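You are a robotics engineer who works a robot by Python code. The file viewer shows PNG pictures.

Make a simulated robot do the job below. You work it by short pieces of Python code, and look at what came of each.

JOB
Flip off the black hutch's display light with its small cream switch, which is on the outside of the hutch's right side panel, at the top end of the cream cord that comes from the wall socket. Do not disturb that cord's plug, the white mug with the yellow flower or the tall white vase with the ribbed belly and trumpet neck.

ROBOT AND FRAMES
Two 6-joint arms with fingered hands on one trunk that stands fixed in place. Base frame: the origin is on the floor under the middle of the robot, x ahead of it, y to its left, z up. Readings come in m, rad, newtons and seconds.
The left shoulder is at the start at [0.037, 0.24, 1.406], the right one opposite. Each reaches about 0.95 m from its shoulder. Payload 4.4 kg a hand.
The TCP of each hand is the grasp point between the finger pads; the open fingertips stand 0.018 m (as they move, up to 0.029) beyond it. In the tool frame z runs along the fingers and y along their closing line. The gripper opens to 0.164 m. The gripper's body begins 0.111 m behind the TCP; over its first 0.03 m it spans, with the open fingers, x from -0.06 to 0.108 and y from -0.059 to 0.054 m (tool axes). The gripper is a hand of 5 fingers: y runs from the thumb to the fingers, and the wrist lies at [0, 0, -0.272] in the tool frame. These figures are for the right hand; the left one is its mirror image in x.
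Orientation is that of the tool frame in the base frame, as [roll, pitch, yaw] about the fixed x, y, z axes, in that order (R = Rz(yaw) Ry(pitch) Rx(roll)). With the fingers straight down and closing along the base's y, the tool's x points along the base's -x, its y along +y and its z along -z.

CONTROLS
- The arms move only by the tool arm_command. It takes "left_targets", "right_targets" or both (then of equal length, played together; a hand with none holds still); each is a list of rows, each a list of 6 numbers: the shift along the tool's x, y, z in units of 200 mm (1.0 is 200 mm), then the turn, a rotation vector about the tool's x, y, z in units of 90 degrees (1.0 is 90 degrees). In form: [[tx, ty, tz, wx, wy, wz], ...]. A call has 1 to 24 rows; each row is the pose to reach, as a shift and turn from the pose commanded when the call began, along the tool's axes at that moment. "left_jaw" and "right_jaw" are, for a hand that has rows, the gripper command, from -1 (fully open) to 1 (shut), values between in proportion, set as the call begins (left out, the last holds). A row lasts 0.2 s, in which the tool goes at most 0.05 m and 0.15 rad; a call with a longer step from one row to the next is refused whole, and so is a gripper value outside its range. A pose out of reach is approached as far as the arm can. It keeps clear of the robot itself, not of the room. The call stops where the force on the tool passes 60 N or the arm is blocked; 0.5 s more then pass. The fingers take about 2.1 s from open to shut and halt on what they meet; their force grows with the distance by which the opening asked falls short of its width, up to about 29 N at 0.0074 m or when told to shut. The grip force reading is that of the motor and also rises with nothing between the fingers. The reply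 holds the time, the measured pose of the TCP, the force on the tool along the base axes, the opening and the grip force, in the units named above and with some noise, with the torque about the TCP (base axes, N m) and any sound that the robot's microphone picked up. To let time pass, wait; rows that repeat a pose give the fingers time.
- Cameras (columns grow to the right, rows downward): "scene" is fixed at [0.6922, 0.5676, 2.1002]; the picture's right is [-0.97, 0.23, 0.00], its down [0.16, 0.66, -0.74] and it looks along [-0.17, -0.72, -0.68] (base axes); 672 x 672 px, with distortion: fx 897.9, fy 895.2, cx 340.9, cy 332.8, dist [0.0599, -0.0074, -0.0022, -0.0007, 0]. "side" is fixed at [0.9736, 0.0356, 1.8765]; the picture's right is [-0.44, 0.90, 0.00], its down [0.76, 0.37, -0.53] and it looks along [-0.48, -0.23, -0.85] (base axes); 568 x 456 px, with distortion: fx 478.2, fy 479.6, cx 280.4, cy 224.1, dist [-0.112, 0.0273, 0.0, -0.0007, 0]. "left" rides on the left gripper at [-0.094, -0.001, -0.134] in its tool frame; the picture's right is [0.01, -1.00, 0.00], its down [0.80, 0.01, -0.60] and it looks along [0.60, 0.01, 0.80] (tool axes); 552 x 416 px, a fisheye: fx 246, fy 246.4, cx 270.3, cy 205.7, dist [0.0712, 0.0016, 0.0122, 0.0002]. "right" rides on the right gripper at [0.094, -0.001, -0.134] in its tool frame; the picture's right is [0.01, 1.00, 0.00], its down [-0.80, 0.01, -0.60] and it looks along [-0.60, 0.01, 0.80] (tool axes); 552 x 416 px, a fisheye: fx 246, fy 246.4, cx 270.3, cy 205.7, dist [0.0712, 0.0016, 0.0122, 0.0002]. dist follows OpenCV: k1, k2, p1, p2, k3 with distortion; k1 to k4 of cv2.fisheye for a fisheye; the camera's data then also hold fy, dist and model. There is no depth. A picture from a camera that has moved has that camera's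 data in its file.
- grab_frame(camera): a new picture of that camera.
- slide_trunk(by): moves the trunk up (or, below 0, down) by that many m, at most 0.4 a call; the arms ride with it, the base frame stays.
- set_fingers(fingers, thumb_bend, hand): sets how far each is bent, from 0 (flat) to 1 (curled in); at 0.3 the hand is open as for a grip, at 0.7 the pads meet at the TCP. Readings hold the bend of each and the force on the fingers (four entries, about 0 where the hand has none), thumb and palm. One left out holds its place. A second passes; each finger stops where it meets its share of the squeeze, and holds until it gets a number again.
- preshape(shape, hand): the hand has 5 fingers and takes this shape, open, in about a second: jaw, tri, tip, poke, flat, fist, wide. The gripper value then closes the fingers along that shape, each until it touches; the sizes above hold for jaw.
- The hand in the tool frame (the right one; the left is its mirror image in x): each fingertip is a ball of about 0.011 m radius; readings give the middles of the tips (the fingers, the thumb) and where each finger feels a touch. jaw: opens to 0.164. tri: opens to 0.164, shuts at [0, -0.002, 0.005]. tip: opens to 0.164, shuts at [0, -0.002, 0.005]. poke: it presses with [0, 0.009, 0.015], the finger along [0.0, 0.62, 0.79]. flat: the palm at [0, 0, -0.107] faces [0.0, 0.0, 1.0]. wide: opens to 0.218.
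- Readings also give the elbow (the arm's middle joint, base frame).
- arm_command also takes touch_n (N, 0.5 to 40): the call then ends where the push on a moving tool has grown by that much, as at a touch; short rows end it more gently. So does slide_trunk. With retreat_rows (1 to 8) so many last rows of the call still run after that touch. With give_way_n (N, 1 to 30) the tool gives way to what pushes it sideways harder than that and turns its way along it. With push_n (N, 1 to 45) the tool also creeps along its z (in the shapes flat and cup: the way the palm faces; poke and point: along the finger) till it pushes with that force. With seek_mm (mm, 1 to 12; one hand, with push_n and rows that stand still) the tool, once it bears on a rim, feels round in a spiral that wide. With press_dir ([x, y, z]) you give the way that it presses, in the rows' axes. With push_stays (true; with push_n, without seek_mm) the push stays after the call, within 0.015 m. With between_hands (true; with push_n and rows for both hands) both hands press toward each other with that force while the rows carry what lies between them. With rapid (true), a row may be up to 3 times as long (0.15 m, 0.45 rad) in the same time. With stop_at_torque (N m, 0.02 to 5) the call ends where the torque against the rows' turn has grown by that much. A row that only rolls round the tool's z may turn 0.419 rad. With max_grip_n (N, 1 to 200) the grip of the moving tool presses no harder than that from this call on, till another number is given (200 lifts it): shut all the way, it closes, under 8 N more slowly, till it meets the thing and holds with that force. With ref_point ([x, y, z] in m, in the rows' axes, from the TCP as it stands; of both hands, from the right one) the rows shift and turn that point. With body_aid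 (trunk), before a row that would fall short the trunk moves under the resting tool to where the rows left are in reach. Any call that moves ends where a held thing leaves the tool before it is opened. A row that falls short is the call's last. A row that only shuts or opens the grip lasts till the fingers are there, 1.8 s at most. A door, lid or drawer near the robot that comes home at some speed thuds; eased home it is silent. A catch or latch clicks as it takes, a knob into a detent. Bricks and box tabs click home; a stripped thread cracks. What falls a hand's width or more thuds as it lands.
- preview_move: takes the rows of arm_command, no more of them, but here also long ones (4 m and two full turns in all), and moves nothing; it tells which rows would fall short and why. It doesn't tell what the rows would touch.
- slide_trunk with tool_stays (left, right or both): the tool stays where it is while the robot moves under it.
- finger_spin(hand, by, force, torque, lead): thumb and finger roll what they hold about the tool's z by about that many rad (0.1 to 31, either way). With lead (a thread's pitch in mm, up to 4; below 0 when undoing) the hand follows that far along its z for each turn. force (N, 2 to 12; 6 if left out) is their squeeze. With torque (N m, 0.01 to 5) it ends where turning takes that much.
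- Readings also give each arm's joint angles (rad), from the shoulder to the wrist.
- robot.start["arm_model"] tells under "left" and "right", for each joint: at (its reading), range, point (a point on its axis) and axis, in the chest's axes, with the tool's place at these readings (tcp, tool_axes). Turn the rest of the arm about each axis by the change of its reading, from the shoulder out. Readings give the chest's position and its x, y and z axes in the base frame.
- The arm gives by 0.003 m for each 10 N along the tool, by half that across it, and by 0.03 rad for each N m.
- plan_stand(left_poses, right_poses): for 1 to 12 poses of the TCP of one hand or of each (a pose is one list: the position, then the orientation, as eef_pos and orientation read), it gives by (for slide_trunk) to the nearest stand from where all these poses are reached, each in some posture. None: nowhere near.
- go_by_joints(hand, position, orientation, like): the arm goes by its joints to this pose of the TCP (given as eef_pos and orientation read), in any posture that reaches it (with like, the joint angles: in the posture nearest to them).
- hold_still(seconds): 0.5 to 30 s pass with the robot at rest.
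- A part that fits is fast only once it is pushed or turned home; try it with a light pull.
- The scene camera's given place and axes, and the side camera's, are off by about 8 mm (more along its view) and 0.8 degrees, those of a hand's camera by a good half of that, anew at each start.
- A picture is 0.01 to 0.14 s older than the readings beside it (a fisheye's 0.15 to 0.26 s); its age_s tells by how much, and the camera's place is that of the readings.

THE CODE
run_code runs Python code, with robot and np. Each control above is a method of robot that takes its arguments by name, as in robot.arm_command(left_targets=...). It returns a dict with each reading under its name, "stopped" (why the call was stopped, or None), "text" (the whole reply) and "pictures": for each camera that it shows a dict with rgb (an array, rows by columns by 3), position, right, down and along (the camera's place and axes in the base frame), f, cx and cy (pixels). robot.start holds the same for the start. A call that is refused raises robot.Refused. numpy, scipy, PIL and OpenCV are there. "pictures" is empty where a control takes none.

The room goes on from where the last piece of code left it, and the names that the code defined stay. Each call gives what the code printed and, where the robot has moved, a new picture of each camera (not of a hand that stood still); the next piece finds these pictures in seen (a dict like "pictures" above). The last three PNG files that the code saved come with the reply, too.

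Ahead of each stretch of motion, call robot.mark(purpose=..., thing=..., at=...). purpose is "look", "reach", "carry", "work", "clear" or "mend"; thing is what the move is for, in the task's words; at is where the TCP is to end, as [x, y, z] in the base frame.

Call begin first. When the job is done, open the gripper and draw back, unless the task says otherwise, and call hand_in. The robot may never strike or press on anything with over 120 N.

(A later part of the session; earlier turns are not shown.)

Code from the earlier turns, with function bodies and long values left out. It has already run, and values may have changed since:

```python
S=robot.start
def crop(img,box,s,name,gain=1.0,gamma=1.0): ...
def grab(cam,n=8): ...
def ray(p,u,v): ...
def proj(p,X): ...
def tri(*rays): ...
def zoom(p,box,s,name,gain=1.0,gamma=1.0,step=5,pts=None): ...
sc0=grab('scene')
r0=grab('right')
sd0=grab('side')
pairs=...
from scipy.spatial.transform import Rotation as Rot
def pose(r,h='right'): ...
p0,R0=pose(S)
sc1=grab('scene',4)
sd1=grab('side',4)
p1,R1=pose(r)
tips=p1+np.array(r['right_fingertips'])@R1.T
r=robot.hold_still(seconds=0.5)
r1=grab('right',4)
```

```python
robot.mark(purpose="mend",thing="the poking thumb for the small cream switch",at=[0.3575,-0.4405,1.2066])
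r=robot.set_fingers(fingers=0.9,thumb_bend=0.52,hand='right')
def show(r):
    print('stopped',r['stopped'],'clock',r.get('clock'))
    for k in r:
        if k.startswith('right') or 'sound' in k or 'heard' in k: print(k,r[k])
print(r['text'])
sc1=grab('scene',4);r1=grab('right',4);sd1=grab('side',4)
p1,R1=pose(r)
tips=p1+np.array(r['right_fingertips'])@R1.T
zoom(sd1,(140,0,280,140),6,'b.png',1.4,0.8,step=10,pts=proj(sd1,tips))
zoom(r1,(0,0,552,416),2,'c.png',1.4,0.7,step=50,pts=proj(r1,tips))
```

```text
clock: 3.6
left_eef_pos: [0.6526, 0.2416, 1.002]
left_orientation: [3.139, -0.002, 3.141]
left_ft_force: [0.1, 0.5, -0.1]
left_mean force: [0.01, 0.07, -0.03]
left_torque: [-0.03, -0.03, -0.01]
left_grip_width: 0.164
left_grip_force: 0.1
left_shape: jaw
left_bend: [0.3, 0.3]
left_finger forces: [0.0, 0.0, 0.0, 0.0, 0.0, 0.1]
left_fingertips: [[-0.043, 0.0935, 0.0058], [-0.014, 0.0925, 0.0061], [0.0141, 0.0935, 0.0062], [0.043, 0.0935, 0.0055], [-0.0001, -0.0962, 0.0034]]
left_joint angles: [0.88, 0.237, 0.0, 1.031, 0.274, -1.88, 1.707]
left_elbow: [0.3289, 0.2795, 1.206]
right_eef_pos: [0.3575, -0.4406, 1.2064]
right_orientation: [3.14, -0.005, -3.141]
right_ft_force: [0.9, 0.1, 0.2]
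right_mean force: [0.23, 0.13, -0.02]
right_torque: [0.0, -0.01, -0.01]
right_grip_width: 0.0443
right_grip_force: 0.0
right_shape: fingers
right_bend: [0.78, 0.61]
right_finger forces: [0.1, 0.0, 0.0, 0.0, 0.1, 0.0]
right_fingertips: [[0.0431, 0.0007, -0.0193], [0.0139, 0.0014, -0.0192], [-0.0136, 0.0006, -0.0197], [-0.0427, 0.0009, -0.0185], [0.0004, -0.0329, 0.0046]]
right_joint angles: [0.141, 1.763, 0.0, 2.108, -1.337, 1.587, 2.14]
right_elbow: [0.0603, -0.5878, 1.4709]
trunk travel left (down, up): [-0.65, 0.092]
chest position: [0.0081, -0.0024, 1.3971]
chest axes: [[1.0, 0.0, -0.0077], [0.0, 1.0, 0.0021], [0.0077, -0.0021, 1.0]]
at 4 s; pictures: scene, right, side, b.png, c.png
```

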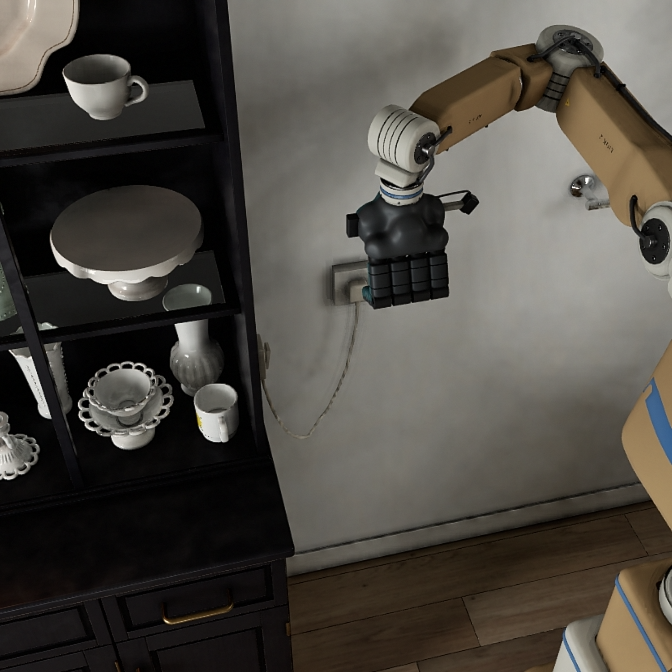

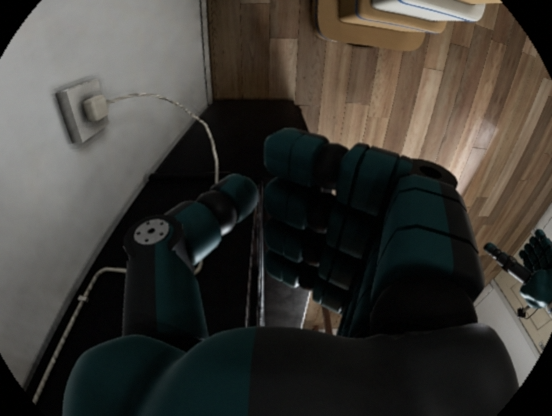

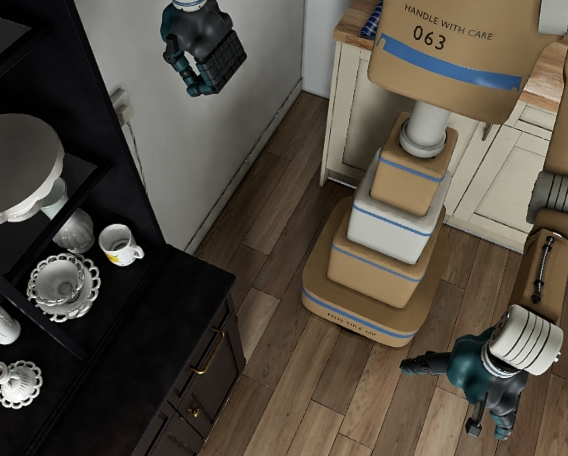

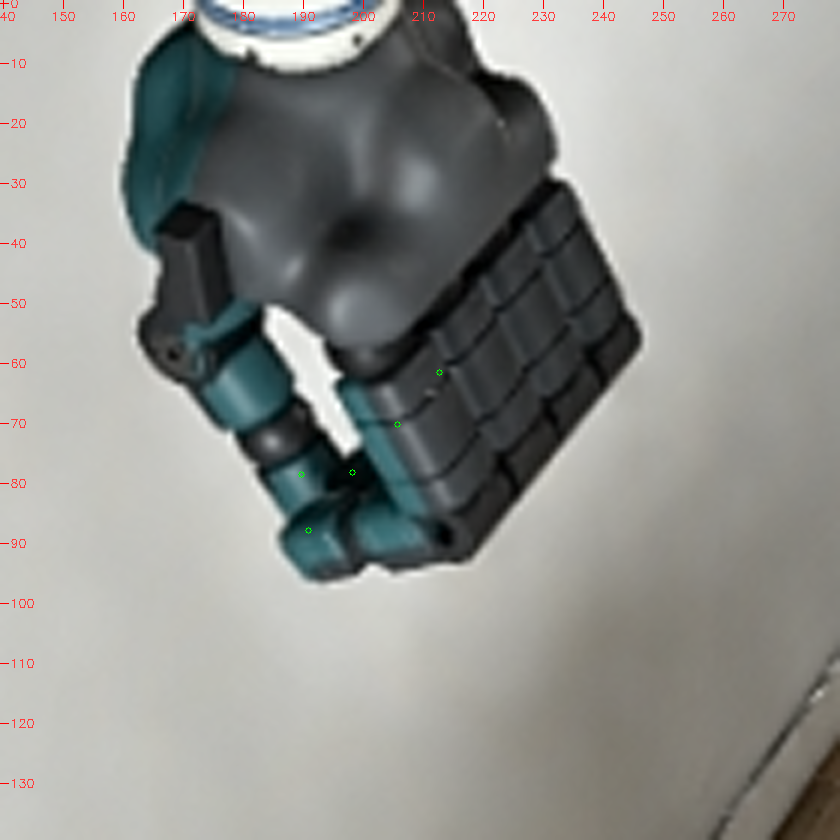

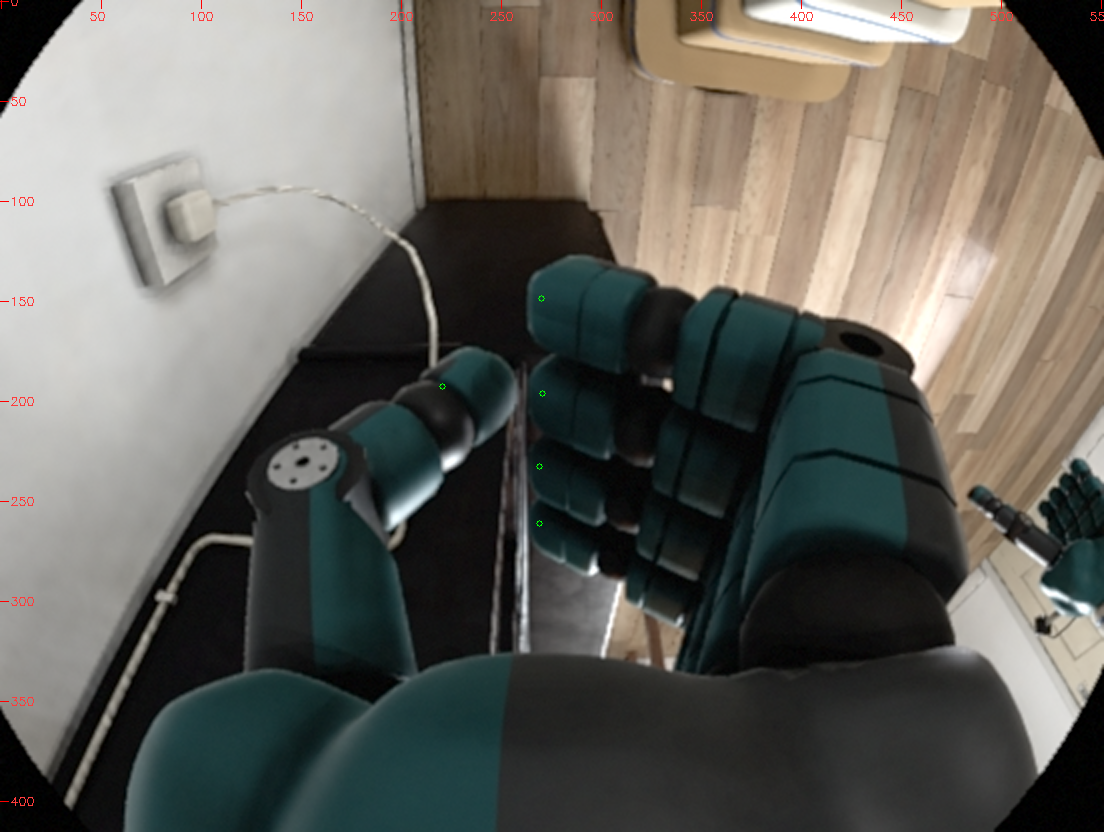

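```python
from scipy.optimize import least_squares
from scipy.spatial.transform import Slerp
AM=S['arm_model']['right']
def fk(q,rr):
    C=np.array(rr['chest axes']).T;c=np.array(rr['chest position'])
    R=np.eye(3);t=np.zeros(3);pts=[]
    for i in range(7):
        pt=np.array(AM['point'][i]);ax=np.array(AM['axis'][i])
        pts.append(R@pt+t)
        if np.linalg.norm(ax)>0:
            Ri=Rot.from_rotvec(ax/np.linalg.norm(ax)*(q[i]-AM['at'][i])).as_matrix()
            t=R@(pt-Ri@pt)+t;R=R@Ri
    tcp=R@np.array(AM['tcp'])+t;T=R@np.array(AM['tool_axes']).T
    return c+C@tcp,C@T,np.array([c+C@x for x in pts])
def ik(p,R,q0,rr):
    idx=[0,1,3,4,5,6]
    def f(x):
        q=np.zeros(7);q[idx]=x
        a,b,_=fk(q,rr)
        return np.r_[a-p,0.3*Rot.from_matrix(b@R.T).as_rotvec()]
    lo=np.array([AM['range'][i][0] for i in idx]);hi=np.array([AM['range'][i][1] for i in idx])
    s=least_squares(f,np.array(q0)[idx],bounds=(lo,hi));q=np.zeros(7);q[idx]=s.x
    return q,np.linalg.norm(s.fun)
print(fk(r['right_joint angles'],r)[0],p1)
def rows_for(pc,Rc,poses):
    return [list(np.r_[Rc.T@(p-pc)/0.2,Rot.from_matrix(Rc.T@R).as_rotvec()/(np.pi/2)]) for p,R in poses]
def Rgoal(down_deg,yaw_deg=0):
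    a=np.radians(down_deg)
    z=np.array([np.cos(a),0,-np.sin(a)]);y=np.array([0,1.,0]);x=np.cross(y,z)
    return Rot.from_euler('z',yaw_deg,degrees=True).as_matrix()@np.c_[x,y,z]
th=np.array([0,-0.05,0.012])
for dn in (10,20,30):
    Rg=Rgoal(dn);pg=np.array([0.48,-0.555,1.023])-Rg@th
    sl=Slerp([0,1],Rot.from_matrix([R1,Rg]));q=np.array(r['right_joint angles'])
    print('down',dn,pg)
    for s in np.linspace(0,1,7):
        q,e=ik(p1+(pg-p1)*s,sl(s).as_matrix(),q,r);pts=fk(q,r)[2]
        print(q.round(2),round(e,4),'elbow',pts[3],'wrist',pts[5])
    q,e=ik(pg+[0.07,0,0],Rg,q,r);print(q.round(2),e)
```

```text
[ 0.35   -0.4378  1.2105] [ 0.3575 -0.4406  1.2064]
down 10 [ 0.4682 -0.505   1.0251]
[ 0.21  1.63  0.    2.08 -1.41  1.72  2.15] 0.0 elbow [ 0.0728 -0.5924  1.4261] wrist [ 0.3588 -0.441   1.4784]
[-0.09  1.93  0.    2.15 -1.44  1.15  2.14] 0.0208 elbow [ 0.0507 -0.5741  1.5191] wrist [ 0.3389 -0.4396  1.4394]
[-0.27  1.93  0.    2.22 -1.78  0.86  2.36] 0.0405 elbow [ 0.0495 -0.5758  1.5138] wrist [ 0.3151 -0.4353  1.3826]
[-0.56  1.93  0.    2.27 -2.57  0.57  2.95] 0.0399 elbow [ 0.0454 -0.5782  1.5059] wrist [ 0.2667 -0.4444  1.3043]
[-0.57  1.54  0.    2.2  -2.86  0.51  2.82] 0.0264 elbow [-0.0275 -0.5941  1.3927] wrist [ 0.2383 -0.4734  1.2433]
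[-0.5   1.15  0.    1.99 -2.86  0.23  2.41] 0.0358 elbow [-0.0772 -0.559   1.2684] wrist [ 0.2282 -0.51    1.1597]
[-0.49  0.85  0.    1.84 -1.89 -0.13  1.14] 0.0 elbow [-0.1066 -0.5003  1.1875] wrist [ 0.2003 -0.5049  1.0723]
[-0.29  0.78  0.    1.72 -0.92 -0.02  0.12] 7.446794170811395e-09
down 20 [ 0.4687 -0.505   1.0271]
[ 0.21  1.63  0.    2.08 -1.41  1.72  2.15] 0.0 elbow [ 0.0728 -0.5924  1.4261] wrist [ 0.3588 -0.441   1.4784]
[-0.09  1.93  0.    2.13 -1.41  1.17  2.12] 0.0158 elbow [ 0.0507 -0.5741  1.5192] wrist [ 0.341  -0.4428  1.4418]
[-0.24  1.93  0.    2.19 -1.68  0.9   2.27] 0.0325 elbow [ 0.0498 -0.5755  1.5146] wrist [ 0.323  -0.4422  1.392 ]
[-0.47  1.93  0.    2.23 -2.21  0.61  2.65] 0.0354 elbow [ 0.0469 -0.5775  1.5082] wrist [ 0.288  -0.4494  1.3267]
[-0.63  1.75  0.    2.21 -2.85  0.48  3.  ] 0.0171 elbow [ 0.0076 -0.5917  1.4558] wrist [ 0.2459 -0.4742  1.2638]
[-0.53  1.31  0.    2.09 -2.86  0.4   2.59] 0.0147 elbow [-0.0605 -0.5797  1.32  ] wrist [ 0.2328 -0.4958  1.1998]
[-0.47  1.    0.    1.88 -2.86  0.12  2.27] 0.0196 elbow [-0.0851 -0.5336  1.2227] wrist [ 0.2249 -0.5183  1.1172]
[-0.28  0.89  0.    1.81 -2.68  0.25  2.  ] 4.274870973287935e-09
down 30 [ 0.4696 -0.505   1.029 ]
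[ 0.21  1.63  0.    2.08 -1.41  1.72  2.15] 0.0 elbow [ 0.0728 -0.5924  1.4261] wrist [ 0.3588 -0.441   1.4784]
[-0.09  1.93  0.    2.12 -1.39  1.19  2.11] 0.0107 elbow [ 0.0507 -0.574   1.5193] wrist [ 0.3429 -0.4458  1.4439]
[-0.22  1.93  0.    2.16 -1.59  0.95  2.2 ] 0.0237 elbow [ 0.0499 -0.5753  1.5153] wrist [ 0.3295 -0.4487  1.4   ]
[-0.41  1.93  0.    2.19 -1.94  0.67  2.42] 0.0273 elbow [ 0.048  -0.5769  1.5101] wrist [ 0.3049 -0.4565  1.3458]
[-0.63  1.93  0.    2.18 -2.63  0.43  2.97] 0.0146 elbow [ 0.0443 -0.5787  1.5044] wrist [ 0.2682 -0.4755  1.2883]
[-0.56  1.51  0.    2.13 -2.74  0.45  2.67] 0.0 elbow [-0.0325 -0.5931  1.3819] wrist [ 0.2427 -0.4943  1.2336]
[-0.49  1.14  0.    2.   -2.82  0.35  2.38] 0.0 elbow [-0.073  -0.5593  1.2663] wrist [ 0.234  -0.5049  1.165 ]
[-0.24  0.98  0.    1.86 -2.51  0.49  1.95] 4.18170665143398e-11
at 4 s; pictures: none, as the robot has not moved
```

```python
sc1=grab('scene',4);r1=grab('right',4);sd1=grab('side',4)
zoom(sd1,(140,0,280,140),6,'b.png',1.4,0.8,step=10)
zoom(r1,(0,0,552,416),2,'c.png',1.4,0.7,step=50)
q1=np.array(r['right_joint angles'])
off=p1-fk(q1,r)[0]
hand=[((0,-0.075,-0.04),0.016),((0.043,0.055,-0.028),0.016),((-0.043,0.055,-0.028),0.016),((0.043,0.0,-0.022),0.014),((-0.043,0.0,-0.022),0.014),((0.094,0,-0.134),0.025),((-0.05,-0.045,-0.11),0.02),((-0.05,0.04,-0.11),0.02)]
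res=[]
for dn in (0,10,20,30,40,50):
  for yw in (-30,-15,0,15):
    for ro in (-60,-30,0,30,60):
        Rg=Rgoal(dn,yw)@Rot.from_euler('z',ro,degrees=True).as_matrix()
        reach=(Rg@th)[0]+0.011
        m=min(reach-((Rg@np.array(c))[0]+rr) for c,rr in hand)
        if m<0.012: continue
        pg=np.array([0.49,-0.555,1.023])-Rg@th
        best=None
        for q0 in ([-0.2,1,0,1.8,-1.8,0.6,2],[-0.2,1,0,1.8,-0.5,0.6,0.5],[-0.2,1,0,1.8,-2.6,0.6,2.6]):
            q,e=ik(pg-off,Rg,q0,r)
            if e<1e-3 and q[5]>0 and (best is None or np.abs(q-q1).sum()<np.abs(best-q1).sum()): best=q
        if best is None: continue
        q2,e=ik(pg-off+[0.06,0,0],Rg,best,r)
        res.append((np.abs(best-q1).sum(),dn,yw,ro,round(m,3),best.round(2),q2.round(2),round(e,4),(Rg.T@[1,0,0]).round(2)))
for x in sorted(res,key=lambda x:x[0]): print(*x)
```

```text
3.7516807156424536 50 -15 -60 0.015 [-0.32  1.15  0.    2.08 -2.55  0.95  1.33] [-0.1   0.98  0.    1.94 -2.54  1.08  1.14] 0.0 [-0.59 -0.51  0.62]
3.8212015534028043 50 15 -30 0.012 [-0.44  1.43  0.    1.88 -1.72  0.51  0.92] [-0.16  1.21  0.    1.75 -1.83  0.79  0.85] 0.0 [-0.51 -0.59  0.62]
3.95832322884559 40 0 -30 0.015 [-0.46  1.24  0.    2.02 -2.52  0.5   1.68] [-0.23  1.06  0.    1.89 -2.37  0.66  1.39] 0.0 [-0.56 -0.32  0.77]
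4.304123470228678 40 15 -30 0.02 [-0.51  1.36  0.    1.86 -1.57  0.29  0.67] [-0.26  1.18  0.    1.74 -1.72  0.54  0.69] 0.0 [-0.41 -0.53  0.74]
4.314605880158746 40 -15 -60 0.02 [-0.4   1.03  0.    2.09 -2.83  0.79  1.4 ] [-0.2   0.9   0.    1.95 -2.75  0.88  1.2 ] 0.0 [-0.53 -0.41  0.74]
4.465175664484187 30 15 0 0.018 [-0.53  1.28  0.    1.85 -1.14  0.16  0.7 ] [-0.29  1.13  0.    1.74 -1.55  0.36  1.01] 0.0 [-0.48 -0.26  0.84]
4.5335963197421965 30 0 -30 0.02 [-0.5   1.1   0.    1.98 -2.81  0.32  1.79] [-0.3   0.98  0.    1.86 -2.53  0.43  1.42] 0.0 [-0.43 -0.25  0.87]
4.659731847061877 40 0 -60 0.021 [-0.51  1.24  0.    1.97 -2.49  0.42  1.11] [-0.27  1.08  0.    1.85 -2.33  0.59  0.82] 0.0 [-0.32 -0.56  0.77]
4.958941194724314 40 15 -60 0.017 [-0.51  1.32  0.    1.79 -1.37  0.31 -0.09] [-0.27  1.17  0.    1.67 -1.6   0.53  0.02] 0.0 [-0.09 -0.67  0.74]
5.241513568384422 30 0 -60 0.029 [-0.52  1.09  0.    1.91 -2.75  0.24  1.19] [-0.32  0.98  0.    1.8  -2.44  0.36  0.81] 0.0 [-0.25 -0.43  0.87]
5.430465058167163 30 15 -30 0.027 [-0.53  1.22  0.    1.8  -0.99  0.2  -0.04] [-0.31  1.09  0.    1.69 -1.43  0.36  0.32] 0.0 [-0.29 -0.47  0.84]
6.231602358299252 20 15 30 0.013 [-0.53  1.22  0.    1.8  -0.06  0.19  0.1 ] [-0.31  1.1   0.    1.69 -0.96  0.26  0.92] 0.0 [-0.42 -0.06  0.91]
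6.312520899452246 10 15 60 0.015 [-0.5   1.14  0.    1.69  0.23  0.39  0.28] [-0.3   1.05  0.    1.58 -0.25  0.35  0.71] 0.0 [-0.31  0.02  0.95]
6.353844454013185 30 15 -60 0.025 [-0.51  1.18  0.    1.71 -0.83  0.26 -0.76] [-0.3   1.07  0.    1.61 -1.26  0.39 -0.4 ] 0.0 [-0.02 -0.55  0.84]
6.432161078421937 0 15 60 0.027 [-0.45  1.    0.    1.57  0.24  0.58  0.18] [-0.27  0.93  0.    1.47 -0.    0.53  0.37] 0.0 [-0.22 -0.13  0.97]
6.569806508173497 20 15 0 0.027 [-0.52  1.14  0.    1.78 -0.23  0.22 -0.33] [-0.32  1.03  0.    1.67 -0.94  0.27  0.31] 0.0 [-0.33 -0.26  0.91]
6.818790658081542 10 15 30 0.025 [-0.5   1.07  0.    1.71  0.15  0.37 -0.23] [-0.31  0.99  0.    1.6  -0.3   0.34  0.17] 0.0 [-0.27 -0.14  0.95]
6.955271911466067 0 15 30 0.035 [-0.45  0.93  0.    1.58  0.17  0.57 -0.34] [-0.28  0.87  0.    1.48 -0.05  0.53 -0.17] 0.0 [-0.13 -0.22  0.97]
7.018485316682718 20 15 -30 0.032 [-0.5   1.07  0.    1.71 -0.33  0.28 -0.82] [-0.31  0.99  0.    1.6  -0.84  0.32 -0.36] 0.0 [-0.16 -0.39  0.91]
7.220119618622799 10 15 0 0.035 [-0.49  0.99  0.    1.67  0.01  0.39 -0.69] [-0.3   0.92  0.    1.57 -0.35  0.37 -0.37] 0.0 [-0.17 -0.26  0.95]
7.4156807377425205 0 15 0 0.039 [-0.42  0.86  0.    1.53  0.07  0.6  -0.83] [-0.26  0.81  0.    1.42 -0.11  0.56 -0.69] 0.0 [ 0.   -0.26  0.97]
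7.536380014297784 20 15 -60 0.032 [-0.47  1.04  0.    1.61 -0.36  0.36 -1.35] [-0.28  0.96  0.    1.5  -0.75  0.39 -1.01] 0.0 [ 0.06 -0.42  0.91]
7.635491002788952 10 15 -30 0.037 [-0.45  0.93  0.    1.58 -0.09  0.45 -1.16] [-0.28  0.87  0.    1.48 -0.37  0.44 -0.93] 0.0 [-0.02 -0.31  0.95]
7.867499902228132 0 15 -30 0.035 [-0.38  0.81  0.    1.42 -0.01  0.67 -1.32] [-0.21  0.77  0.    1.31 -0.16  0.64 -1.21] 0.0 [ 0.13 -0.22  0.97]
8.0615188547035 0 0 60 0.031 [-0.49  0.89  0.    1.78  0.92  0.34 -0.58] [-0.32  0.83  0.    1.68  0.77  0.23 -0.47] 0.0 [0. 0. 1.]
8.082586512178363 10 15 -60 0.037 [-0.4   0.9   0.    1.47 -0.15  0.53 -1.65] [-0.23  0.85  0.    1.36 -0.37  0.52 -1.47] 0.0 [ 0.14 -0.27  0.95]
8.321534200117688 0 15 -60 0.027 [-0.32  0.79  0.    1.29 -0.06  0.75 -1.81] [-0.15  0.75  0.    1.17 -0.19  0.73 -1.73] 0.0 [ 0.22 -0.13  0.97]
8.52745818275545 0 0 30 0.031 [-0.48  0.8   0.    1.77  0.8   0.31 -1.07] [-0.31  0.75  0.    1.67  0.65  0.22 -0.95] 0.0 [0. 0. 1.]
8.811659221616576 0 0 0 0.031 [-0.45  0.72  0.    1.71  0.6   0.33 -1.45] [-0.29  0.68  0.    1.61  0.45  0.25 -1.33] 0.0 [0. 0. 1.]
9.311612275535575 10 0 60 0.015 [-0.52  1.04  0.    1.89  1.66  0.2  -1.19] [-0.32  0.95  0.    1.78  2.35  0.08 -1.94] 0.0 [-0.09  0.15  0.98]
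at 4 s; pictures: b.png, c.png
```

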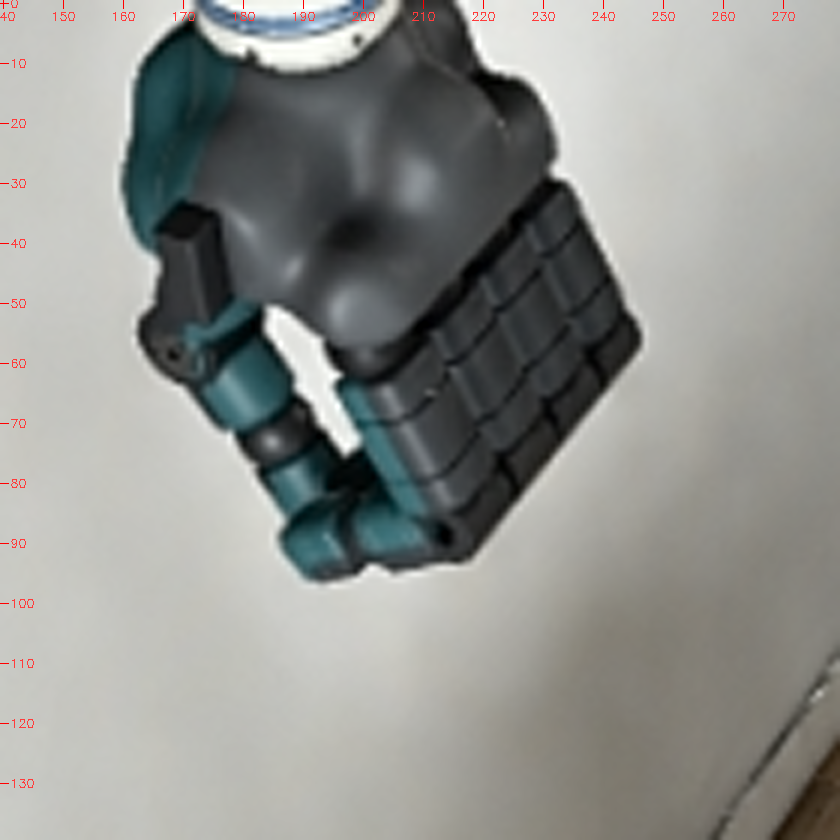

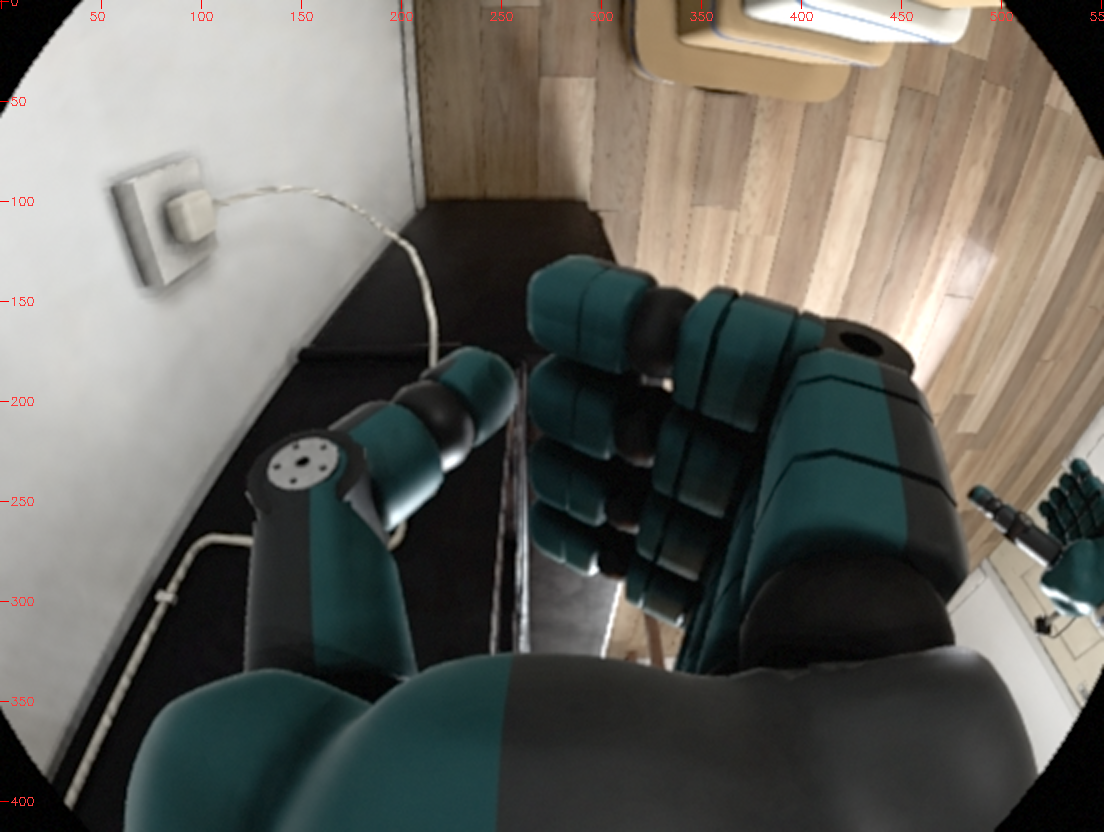

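```python
def onplane(p,u,v,ax,val):
    o,d=ray(p,u,v);return o+d*(val-o[ax])/d[ax]
for yy in (-0.76,-0.74,-0.70,-0.66): print(yy,onplane(sc0,582,186,1,yy),onplane(sc0,600,203,1,yy))
print('skirting foot',onplane(sc0,400,560,2,0),onplane(sc0,600,512,2,0),onplane(r0,212,50,2,0),onplane(sd0,250,155,2,0))
zoom(sc0,(540,140,660,260),7,'a.png',1.2,0.8,step=10)
Rg=Rgoal(40,-5)@Rot.from_euler('z',-40,degrees=True).as_matrix()
pg=np.array([0.485,-0.555,1.023])-Rg@th
qg,e=ik(pg-off,Rg,[-0.4,1.2,0,2,-2.5,0.6,1.5],r);print(qg,e,pg)
path=[]
N=14
for i in range(1,N+1):
    s=i/N; s=0.5*s+0.5*(3*s*s-2*s**3)
    a,b,pts=fk(q1+(qg-q1)*s,r);path.append((a+off,b))
    print((a+off).round(3),'thumb',(a+off+b@th).round(3),'elbow',pts[3].round(3),'wrist',pts[5].round(3))
rows=rows_for(p1,R1,path)
d=np.diff(np.vstack([np.zeros(6),rows]),axis=0);print(np.linalg.norm(d[:,:3],axis=1)*.2,np.linalg.norm(d[:,3:],axis=1)*np.pi/2)
print(robot.preview_move(right_targets=rows)['text'])
```

```text
-0.76 [-0.1021 -0.76    1.1305] [-0.1495 -0.76    1.0835]
-0.74 [-0.0902 -0.74    1.1451] [-0.1368 -0.74    1.0988]
-0.7 [-0.0662 -0.7     1.1743] [-0.1115 -0.7     1.1294]
-0.66 [-0.0423 -0.66    1.2036] [-0.0861 -0.66    1.1601]
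skirting foot [ 0.218  -0.7338  0.    ] [-0.3757 -0.7565  0.    ] [ 0.2914 -0.7345  0.    ] [-0.3829 -0.7948  0.    ]
[-0.4646  1.1837  0.      2.0542 -2.6652  0.5822  1.6442] 5.740591373981393e-11 [ 0.4586 -0.5142  1.0061]
[ 0.37  -0.445  1.193] thumb [ 0.371 -0.495  1.181] elbow [ 0.058 -0.59   1.461] wrist [ 0.351 -0.442  1.469]
[ 0.385 -0.45   1.177] thumb [ 0.388 -0.5    1.165] elbow [ 0.057 -0.592  1.448] wrist [ 0.351 -0.447  1.452]
[ 0.401 -0.457  1.158] thumb [ 0.406 -0.507  1.147] elbow [ 0.054 -0.594  1.433] wrist [ 0.351 -0.453  1.431]
[ 0.418 -0.465  1.138] thumb [ 0.426 -0.515  1.128] elbow [ 0.05  -0.595  1.416] wrist [ 0.348 -0.459  1.407]
[ 0.435 -0.474  1.118] thumb [ 0.444 -0.524  1.11 ] elbow [ 0.044 -0.596  1.398] wrist [ 0.344 -0.466  1.381]
[ 0.449 -0.483  1.098] thumb [ 0.461 -0.532  1.092] elbow [ 0.035 -0.596  1.379] wrist [ 0.338 -0.472  1.354]
[ 0.46  -0.491  1.08 ] thumb [ 0.474 -0.54   1.076] elbow [ 0.025 -0.595  1.361] wrist [ 0.329 -0.477  1.326]
[ 0.467 -0.499  1.064] thumb [ 0.485 -0.547  1.063] elbow [ 0.012 -0.592  1.343] wrist [ 0.318 -0.482  1.299]
[ 0.472 -0.505  1.049] thumb [ 0.491 -0.553  1.052] elbow [-0.001 -0.589  1.327] wrist [ 0.306 -0.486  1.274]
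[ 0.473 -0.51   1.037] thumb [ 0.494 -0.556  1.043] elbow [-0.015 -0.585  1.312] wrist [ 0.292 -0.489  1.25 ]
[ 0.471 -0.513  1.026] thumb [ 0.494 -0.558  1.036] elbow [-0.029 -0.58   1.3  ] wrist [ 0.278 -0.491  1.229]
[ 0.467 -0.514  1.018] thumb [ 0.492 -0.558  1.03 ] elbow [-0.042 -0.575  1.29 ] wrist [ 0.265 -0.492  1.211]
[ 0.463 -0.515  1.011] thumb [ 0.488 -0.557  1.026] elbow [-0.054 -0.57   1.282] wrist [ 0.253 -0.493  1.196]
[ 0.459 -0.514  1.006] thumb [ 0.485 -0.555  1.023] elbow [-0.063 -0.566  1.276] wrist [ 0.244 -0.493  1.185]
[0.0183 0.023  0.026  0.0274 0.0272 0.0256 0.023  0.0198 0.0164 0.0134
 0.011  0.0094 0.008  0.0065] [0.0484 0.0577 0.0694 0.0791 0.0867 0.0922 0.0956 0.0967 0.0956 0.092
 0.0859 0.077  0.0652 0.0504]
every row is in reach
right fingertips at the last pose, as now bent (base frame): [[0.417, -0.538, 0.995], [0.432, -0.52, 1.013], [0.448, -0.504, 1.029], [0.463, -0.486, 1.046], [0.469, -0.541, 1.023]]
at 4 s; pictures: scene, side, a.png
```

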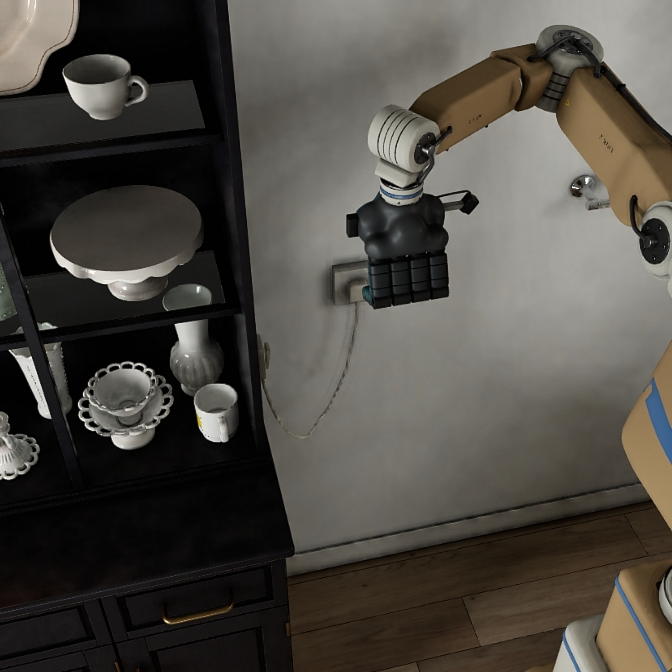

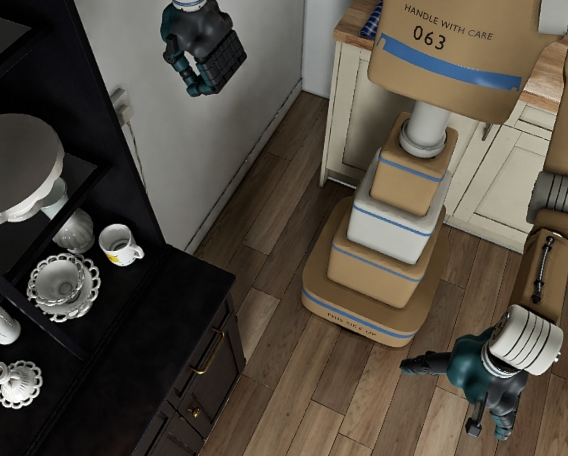

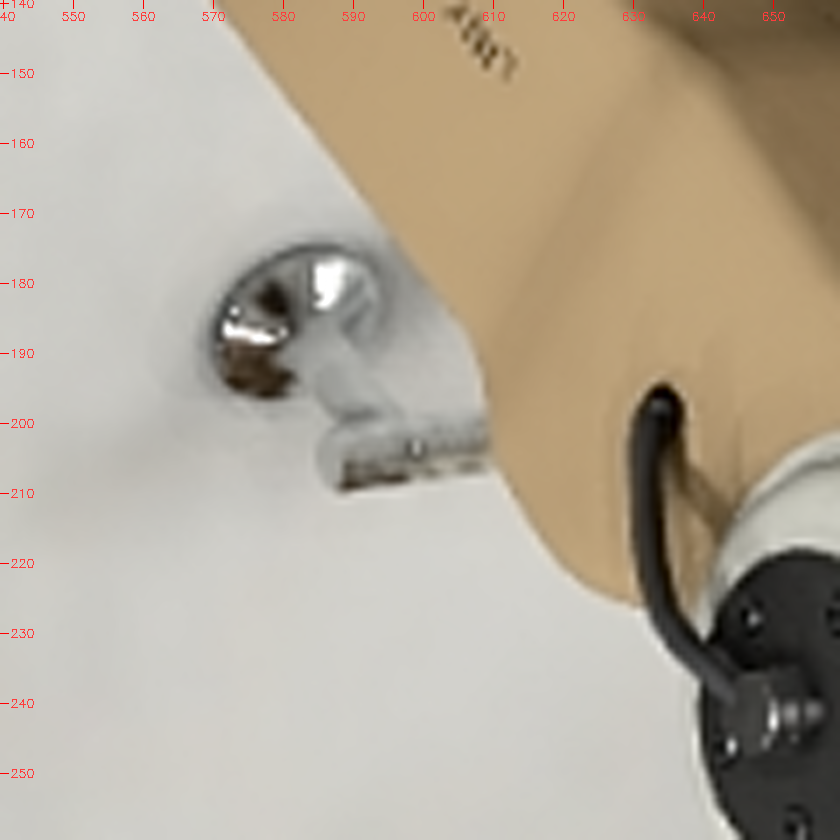

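```python
robot.mark(purpose="reach",thing="the hutch's small cream light switch",at=[float(x) for x in pg])
r=robot.arm_command(right_targets=rows)
show(r)
pc,Rc=path[-1]
sc2=grab('scene',6);r2=grab('right',8)
p2,R2=pose(r)
tips=p2+np.array(r['right_fingertips'])@R2.T;print(tips)
zoom(sc2,(230,270,380,420),6,'a.png',1.4,0.8,step=10,pts=proj(sc2,tips))
zoom(r2,(130,120,290,280),6,'b.png',1.4,0.8,step=10,pts=np.vstack([proj(r2,tips),proj(r2,[[0.5514,-0.5685,1.0296],[0.5496,-0.5422,1.032],[0.5555,-0.5442,0.9878]])]))
```

```text
stopped None clock 7.6
right_eef_pos [0.4545, -0.5145, 1.0079]
right_orientation [-2.486, 0.629, -2.311]
right_ft_force [0.0, 0.2, 0.1]
right_torque [0.03, -0.02, 0.0]
right_grip_width 0.0475
right_grip_force 0.0
right_shape fingers
right_bend [0.9, 0.52]
right_finger forces [0.1, 0.0, 0.0, 0.0, 0.0, 0.0]
right_fingertips [[0.0431, -0.0238, -0.0345], [0.0139, -0.0238, -0.0334], [-0.0144, -0.0245, -0.0336], [-0.0432, -0.0247, -0.0342], [-0.0006, -0.0504, 0.0034]]
right_joint angles [-0.48, 1.204, 0.0, 2.063, -2.688, 0.567, 1.682]
right_elbow [-0.061, -0.5705, 1.2821]
right joints allow a turn about the tool's z of [1.222, -4.538]
[[ 0.4128 -0.557   1.0164]
 [ 0.4296 -0.5396  1.0329]
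 [ 0.4451 -0.5232  1.05  ]
 [ 0.4604 -0.5062  1.0674]
 [ 0.4747 -0.5547  1.0309]]
at 8 s; pictures: scene, right, side, a.png, b.png
```

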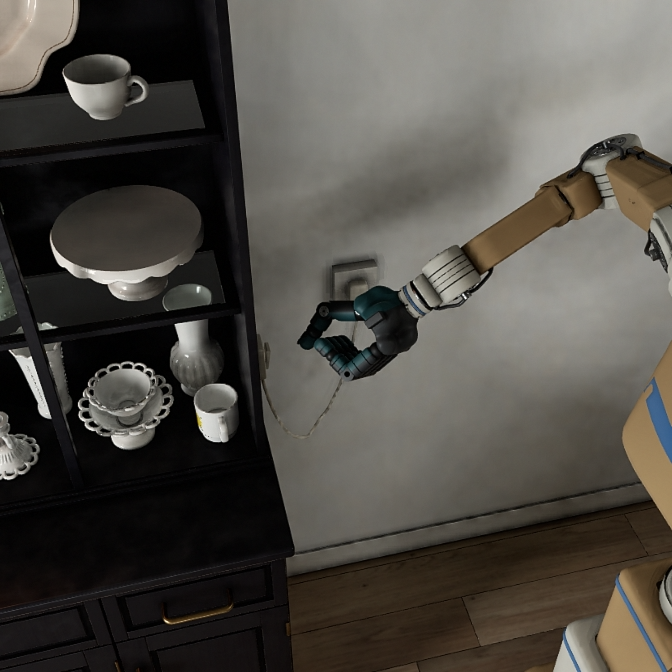

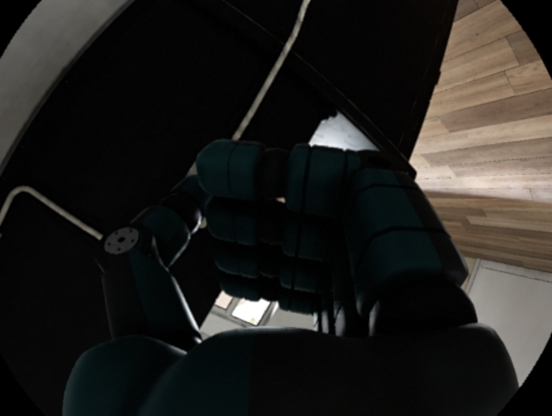

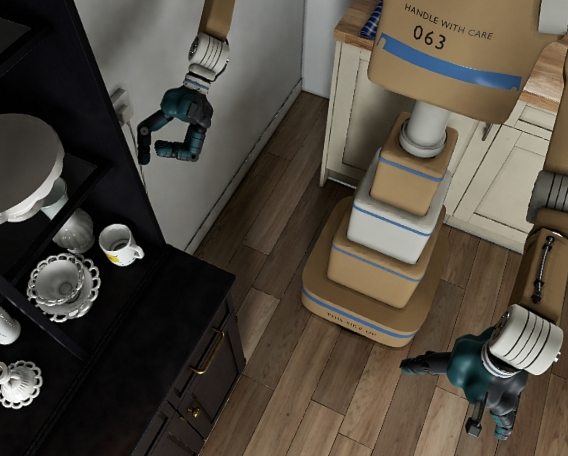

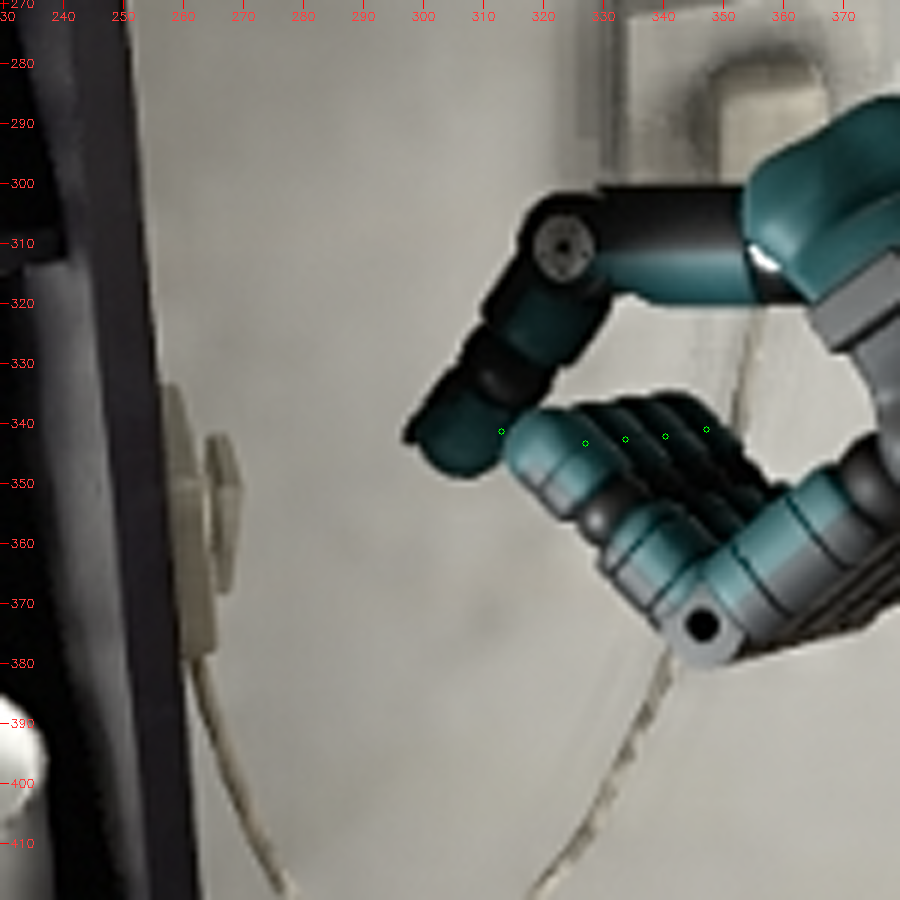

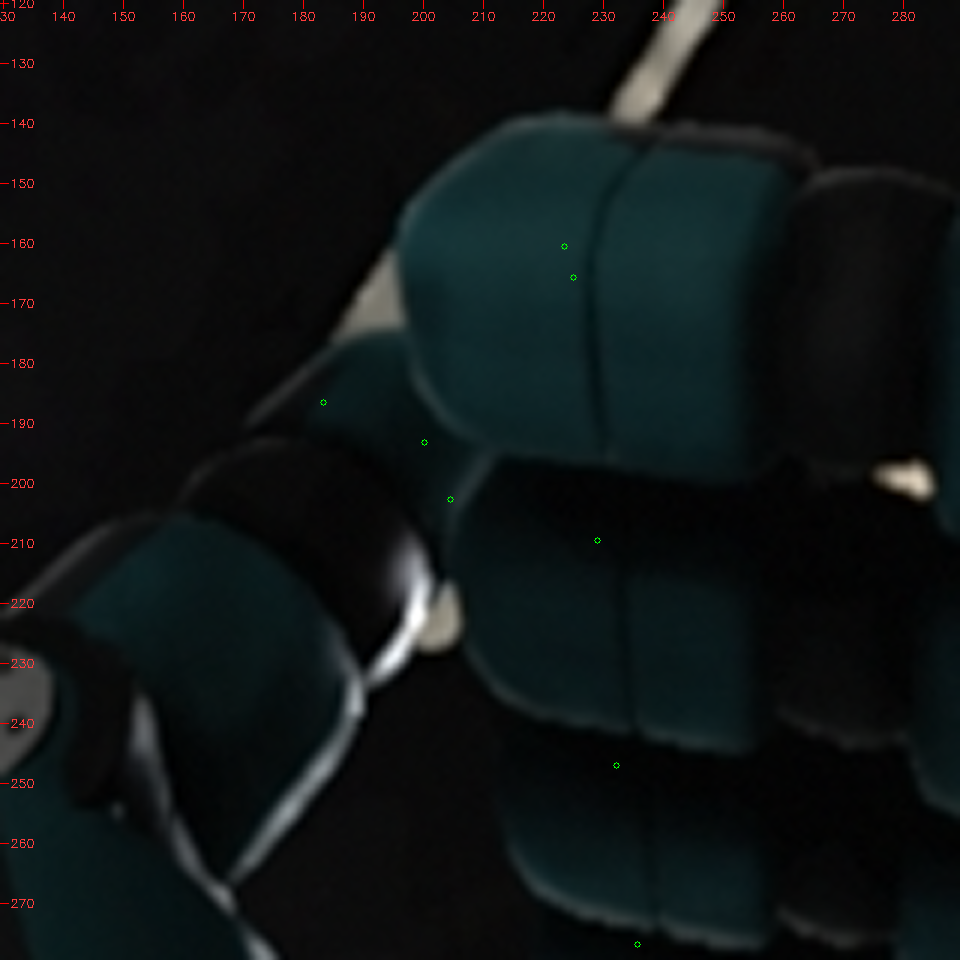

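```python
box=np.array([[0.5637,-0.5777,1.0443],[0.5632,-0.5338,1.0447],[0.5619,-0.536,0.9724],[0.5625,-0.579,0.9724]])
print(proj(r2,box))
zoom(r2,(150,100,270,250),7,'b.png',1.6,0.7,step=10,pts=proj(r2,box))
zoom(r2,(0,0,552,416),2,'c.png',2.0,0.6,step=50)
sd2=grab('side',6)
zoom(sd2,(110,80,230,190),8,'a.png',1.5,0.7,step=10,pts=proj(sd2,tips))
print(p2,pc,Rot.from_matrix(R2@Rc.T).as_rotvec())
```

```text
[[168.1658 194.4955]
 [203.7426 217.0882]
 [237.9371 159.164 ]
 [204.9561 136.7131]]
[ 0.4545 -0.5145  1.0079] [ 0.4586 -0.5142  1.0061] [ 0.0003 -0.0024 -0.0004]
at 8 s; pictures: b.png, c.png, a.png
```

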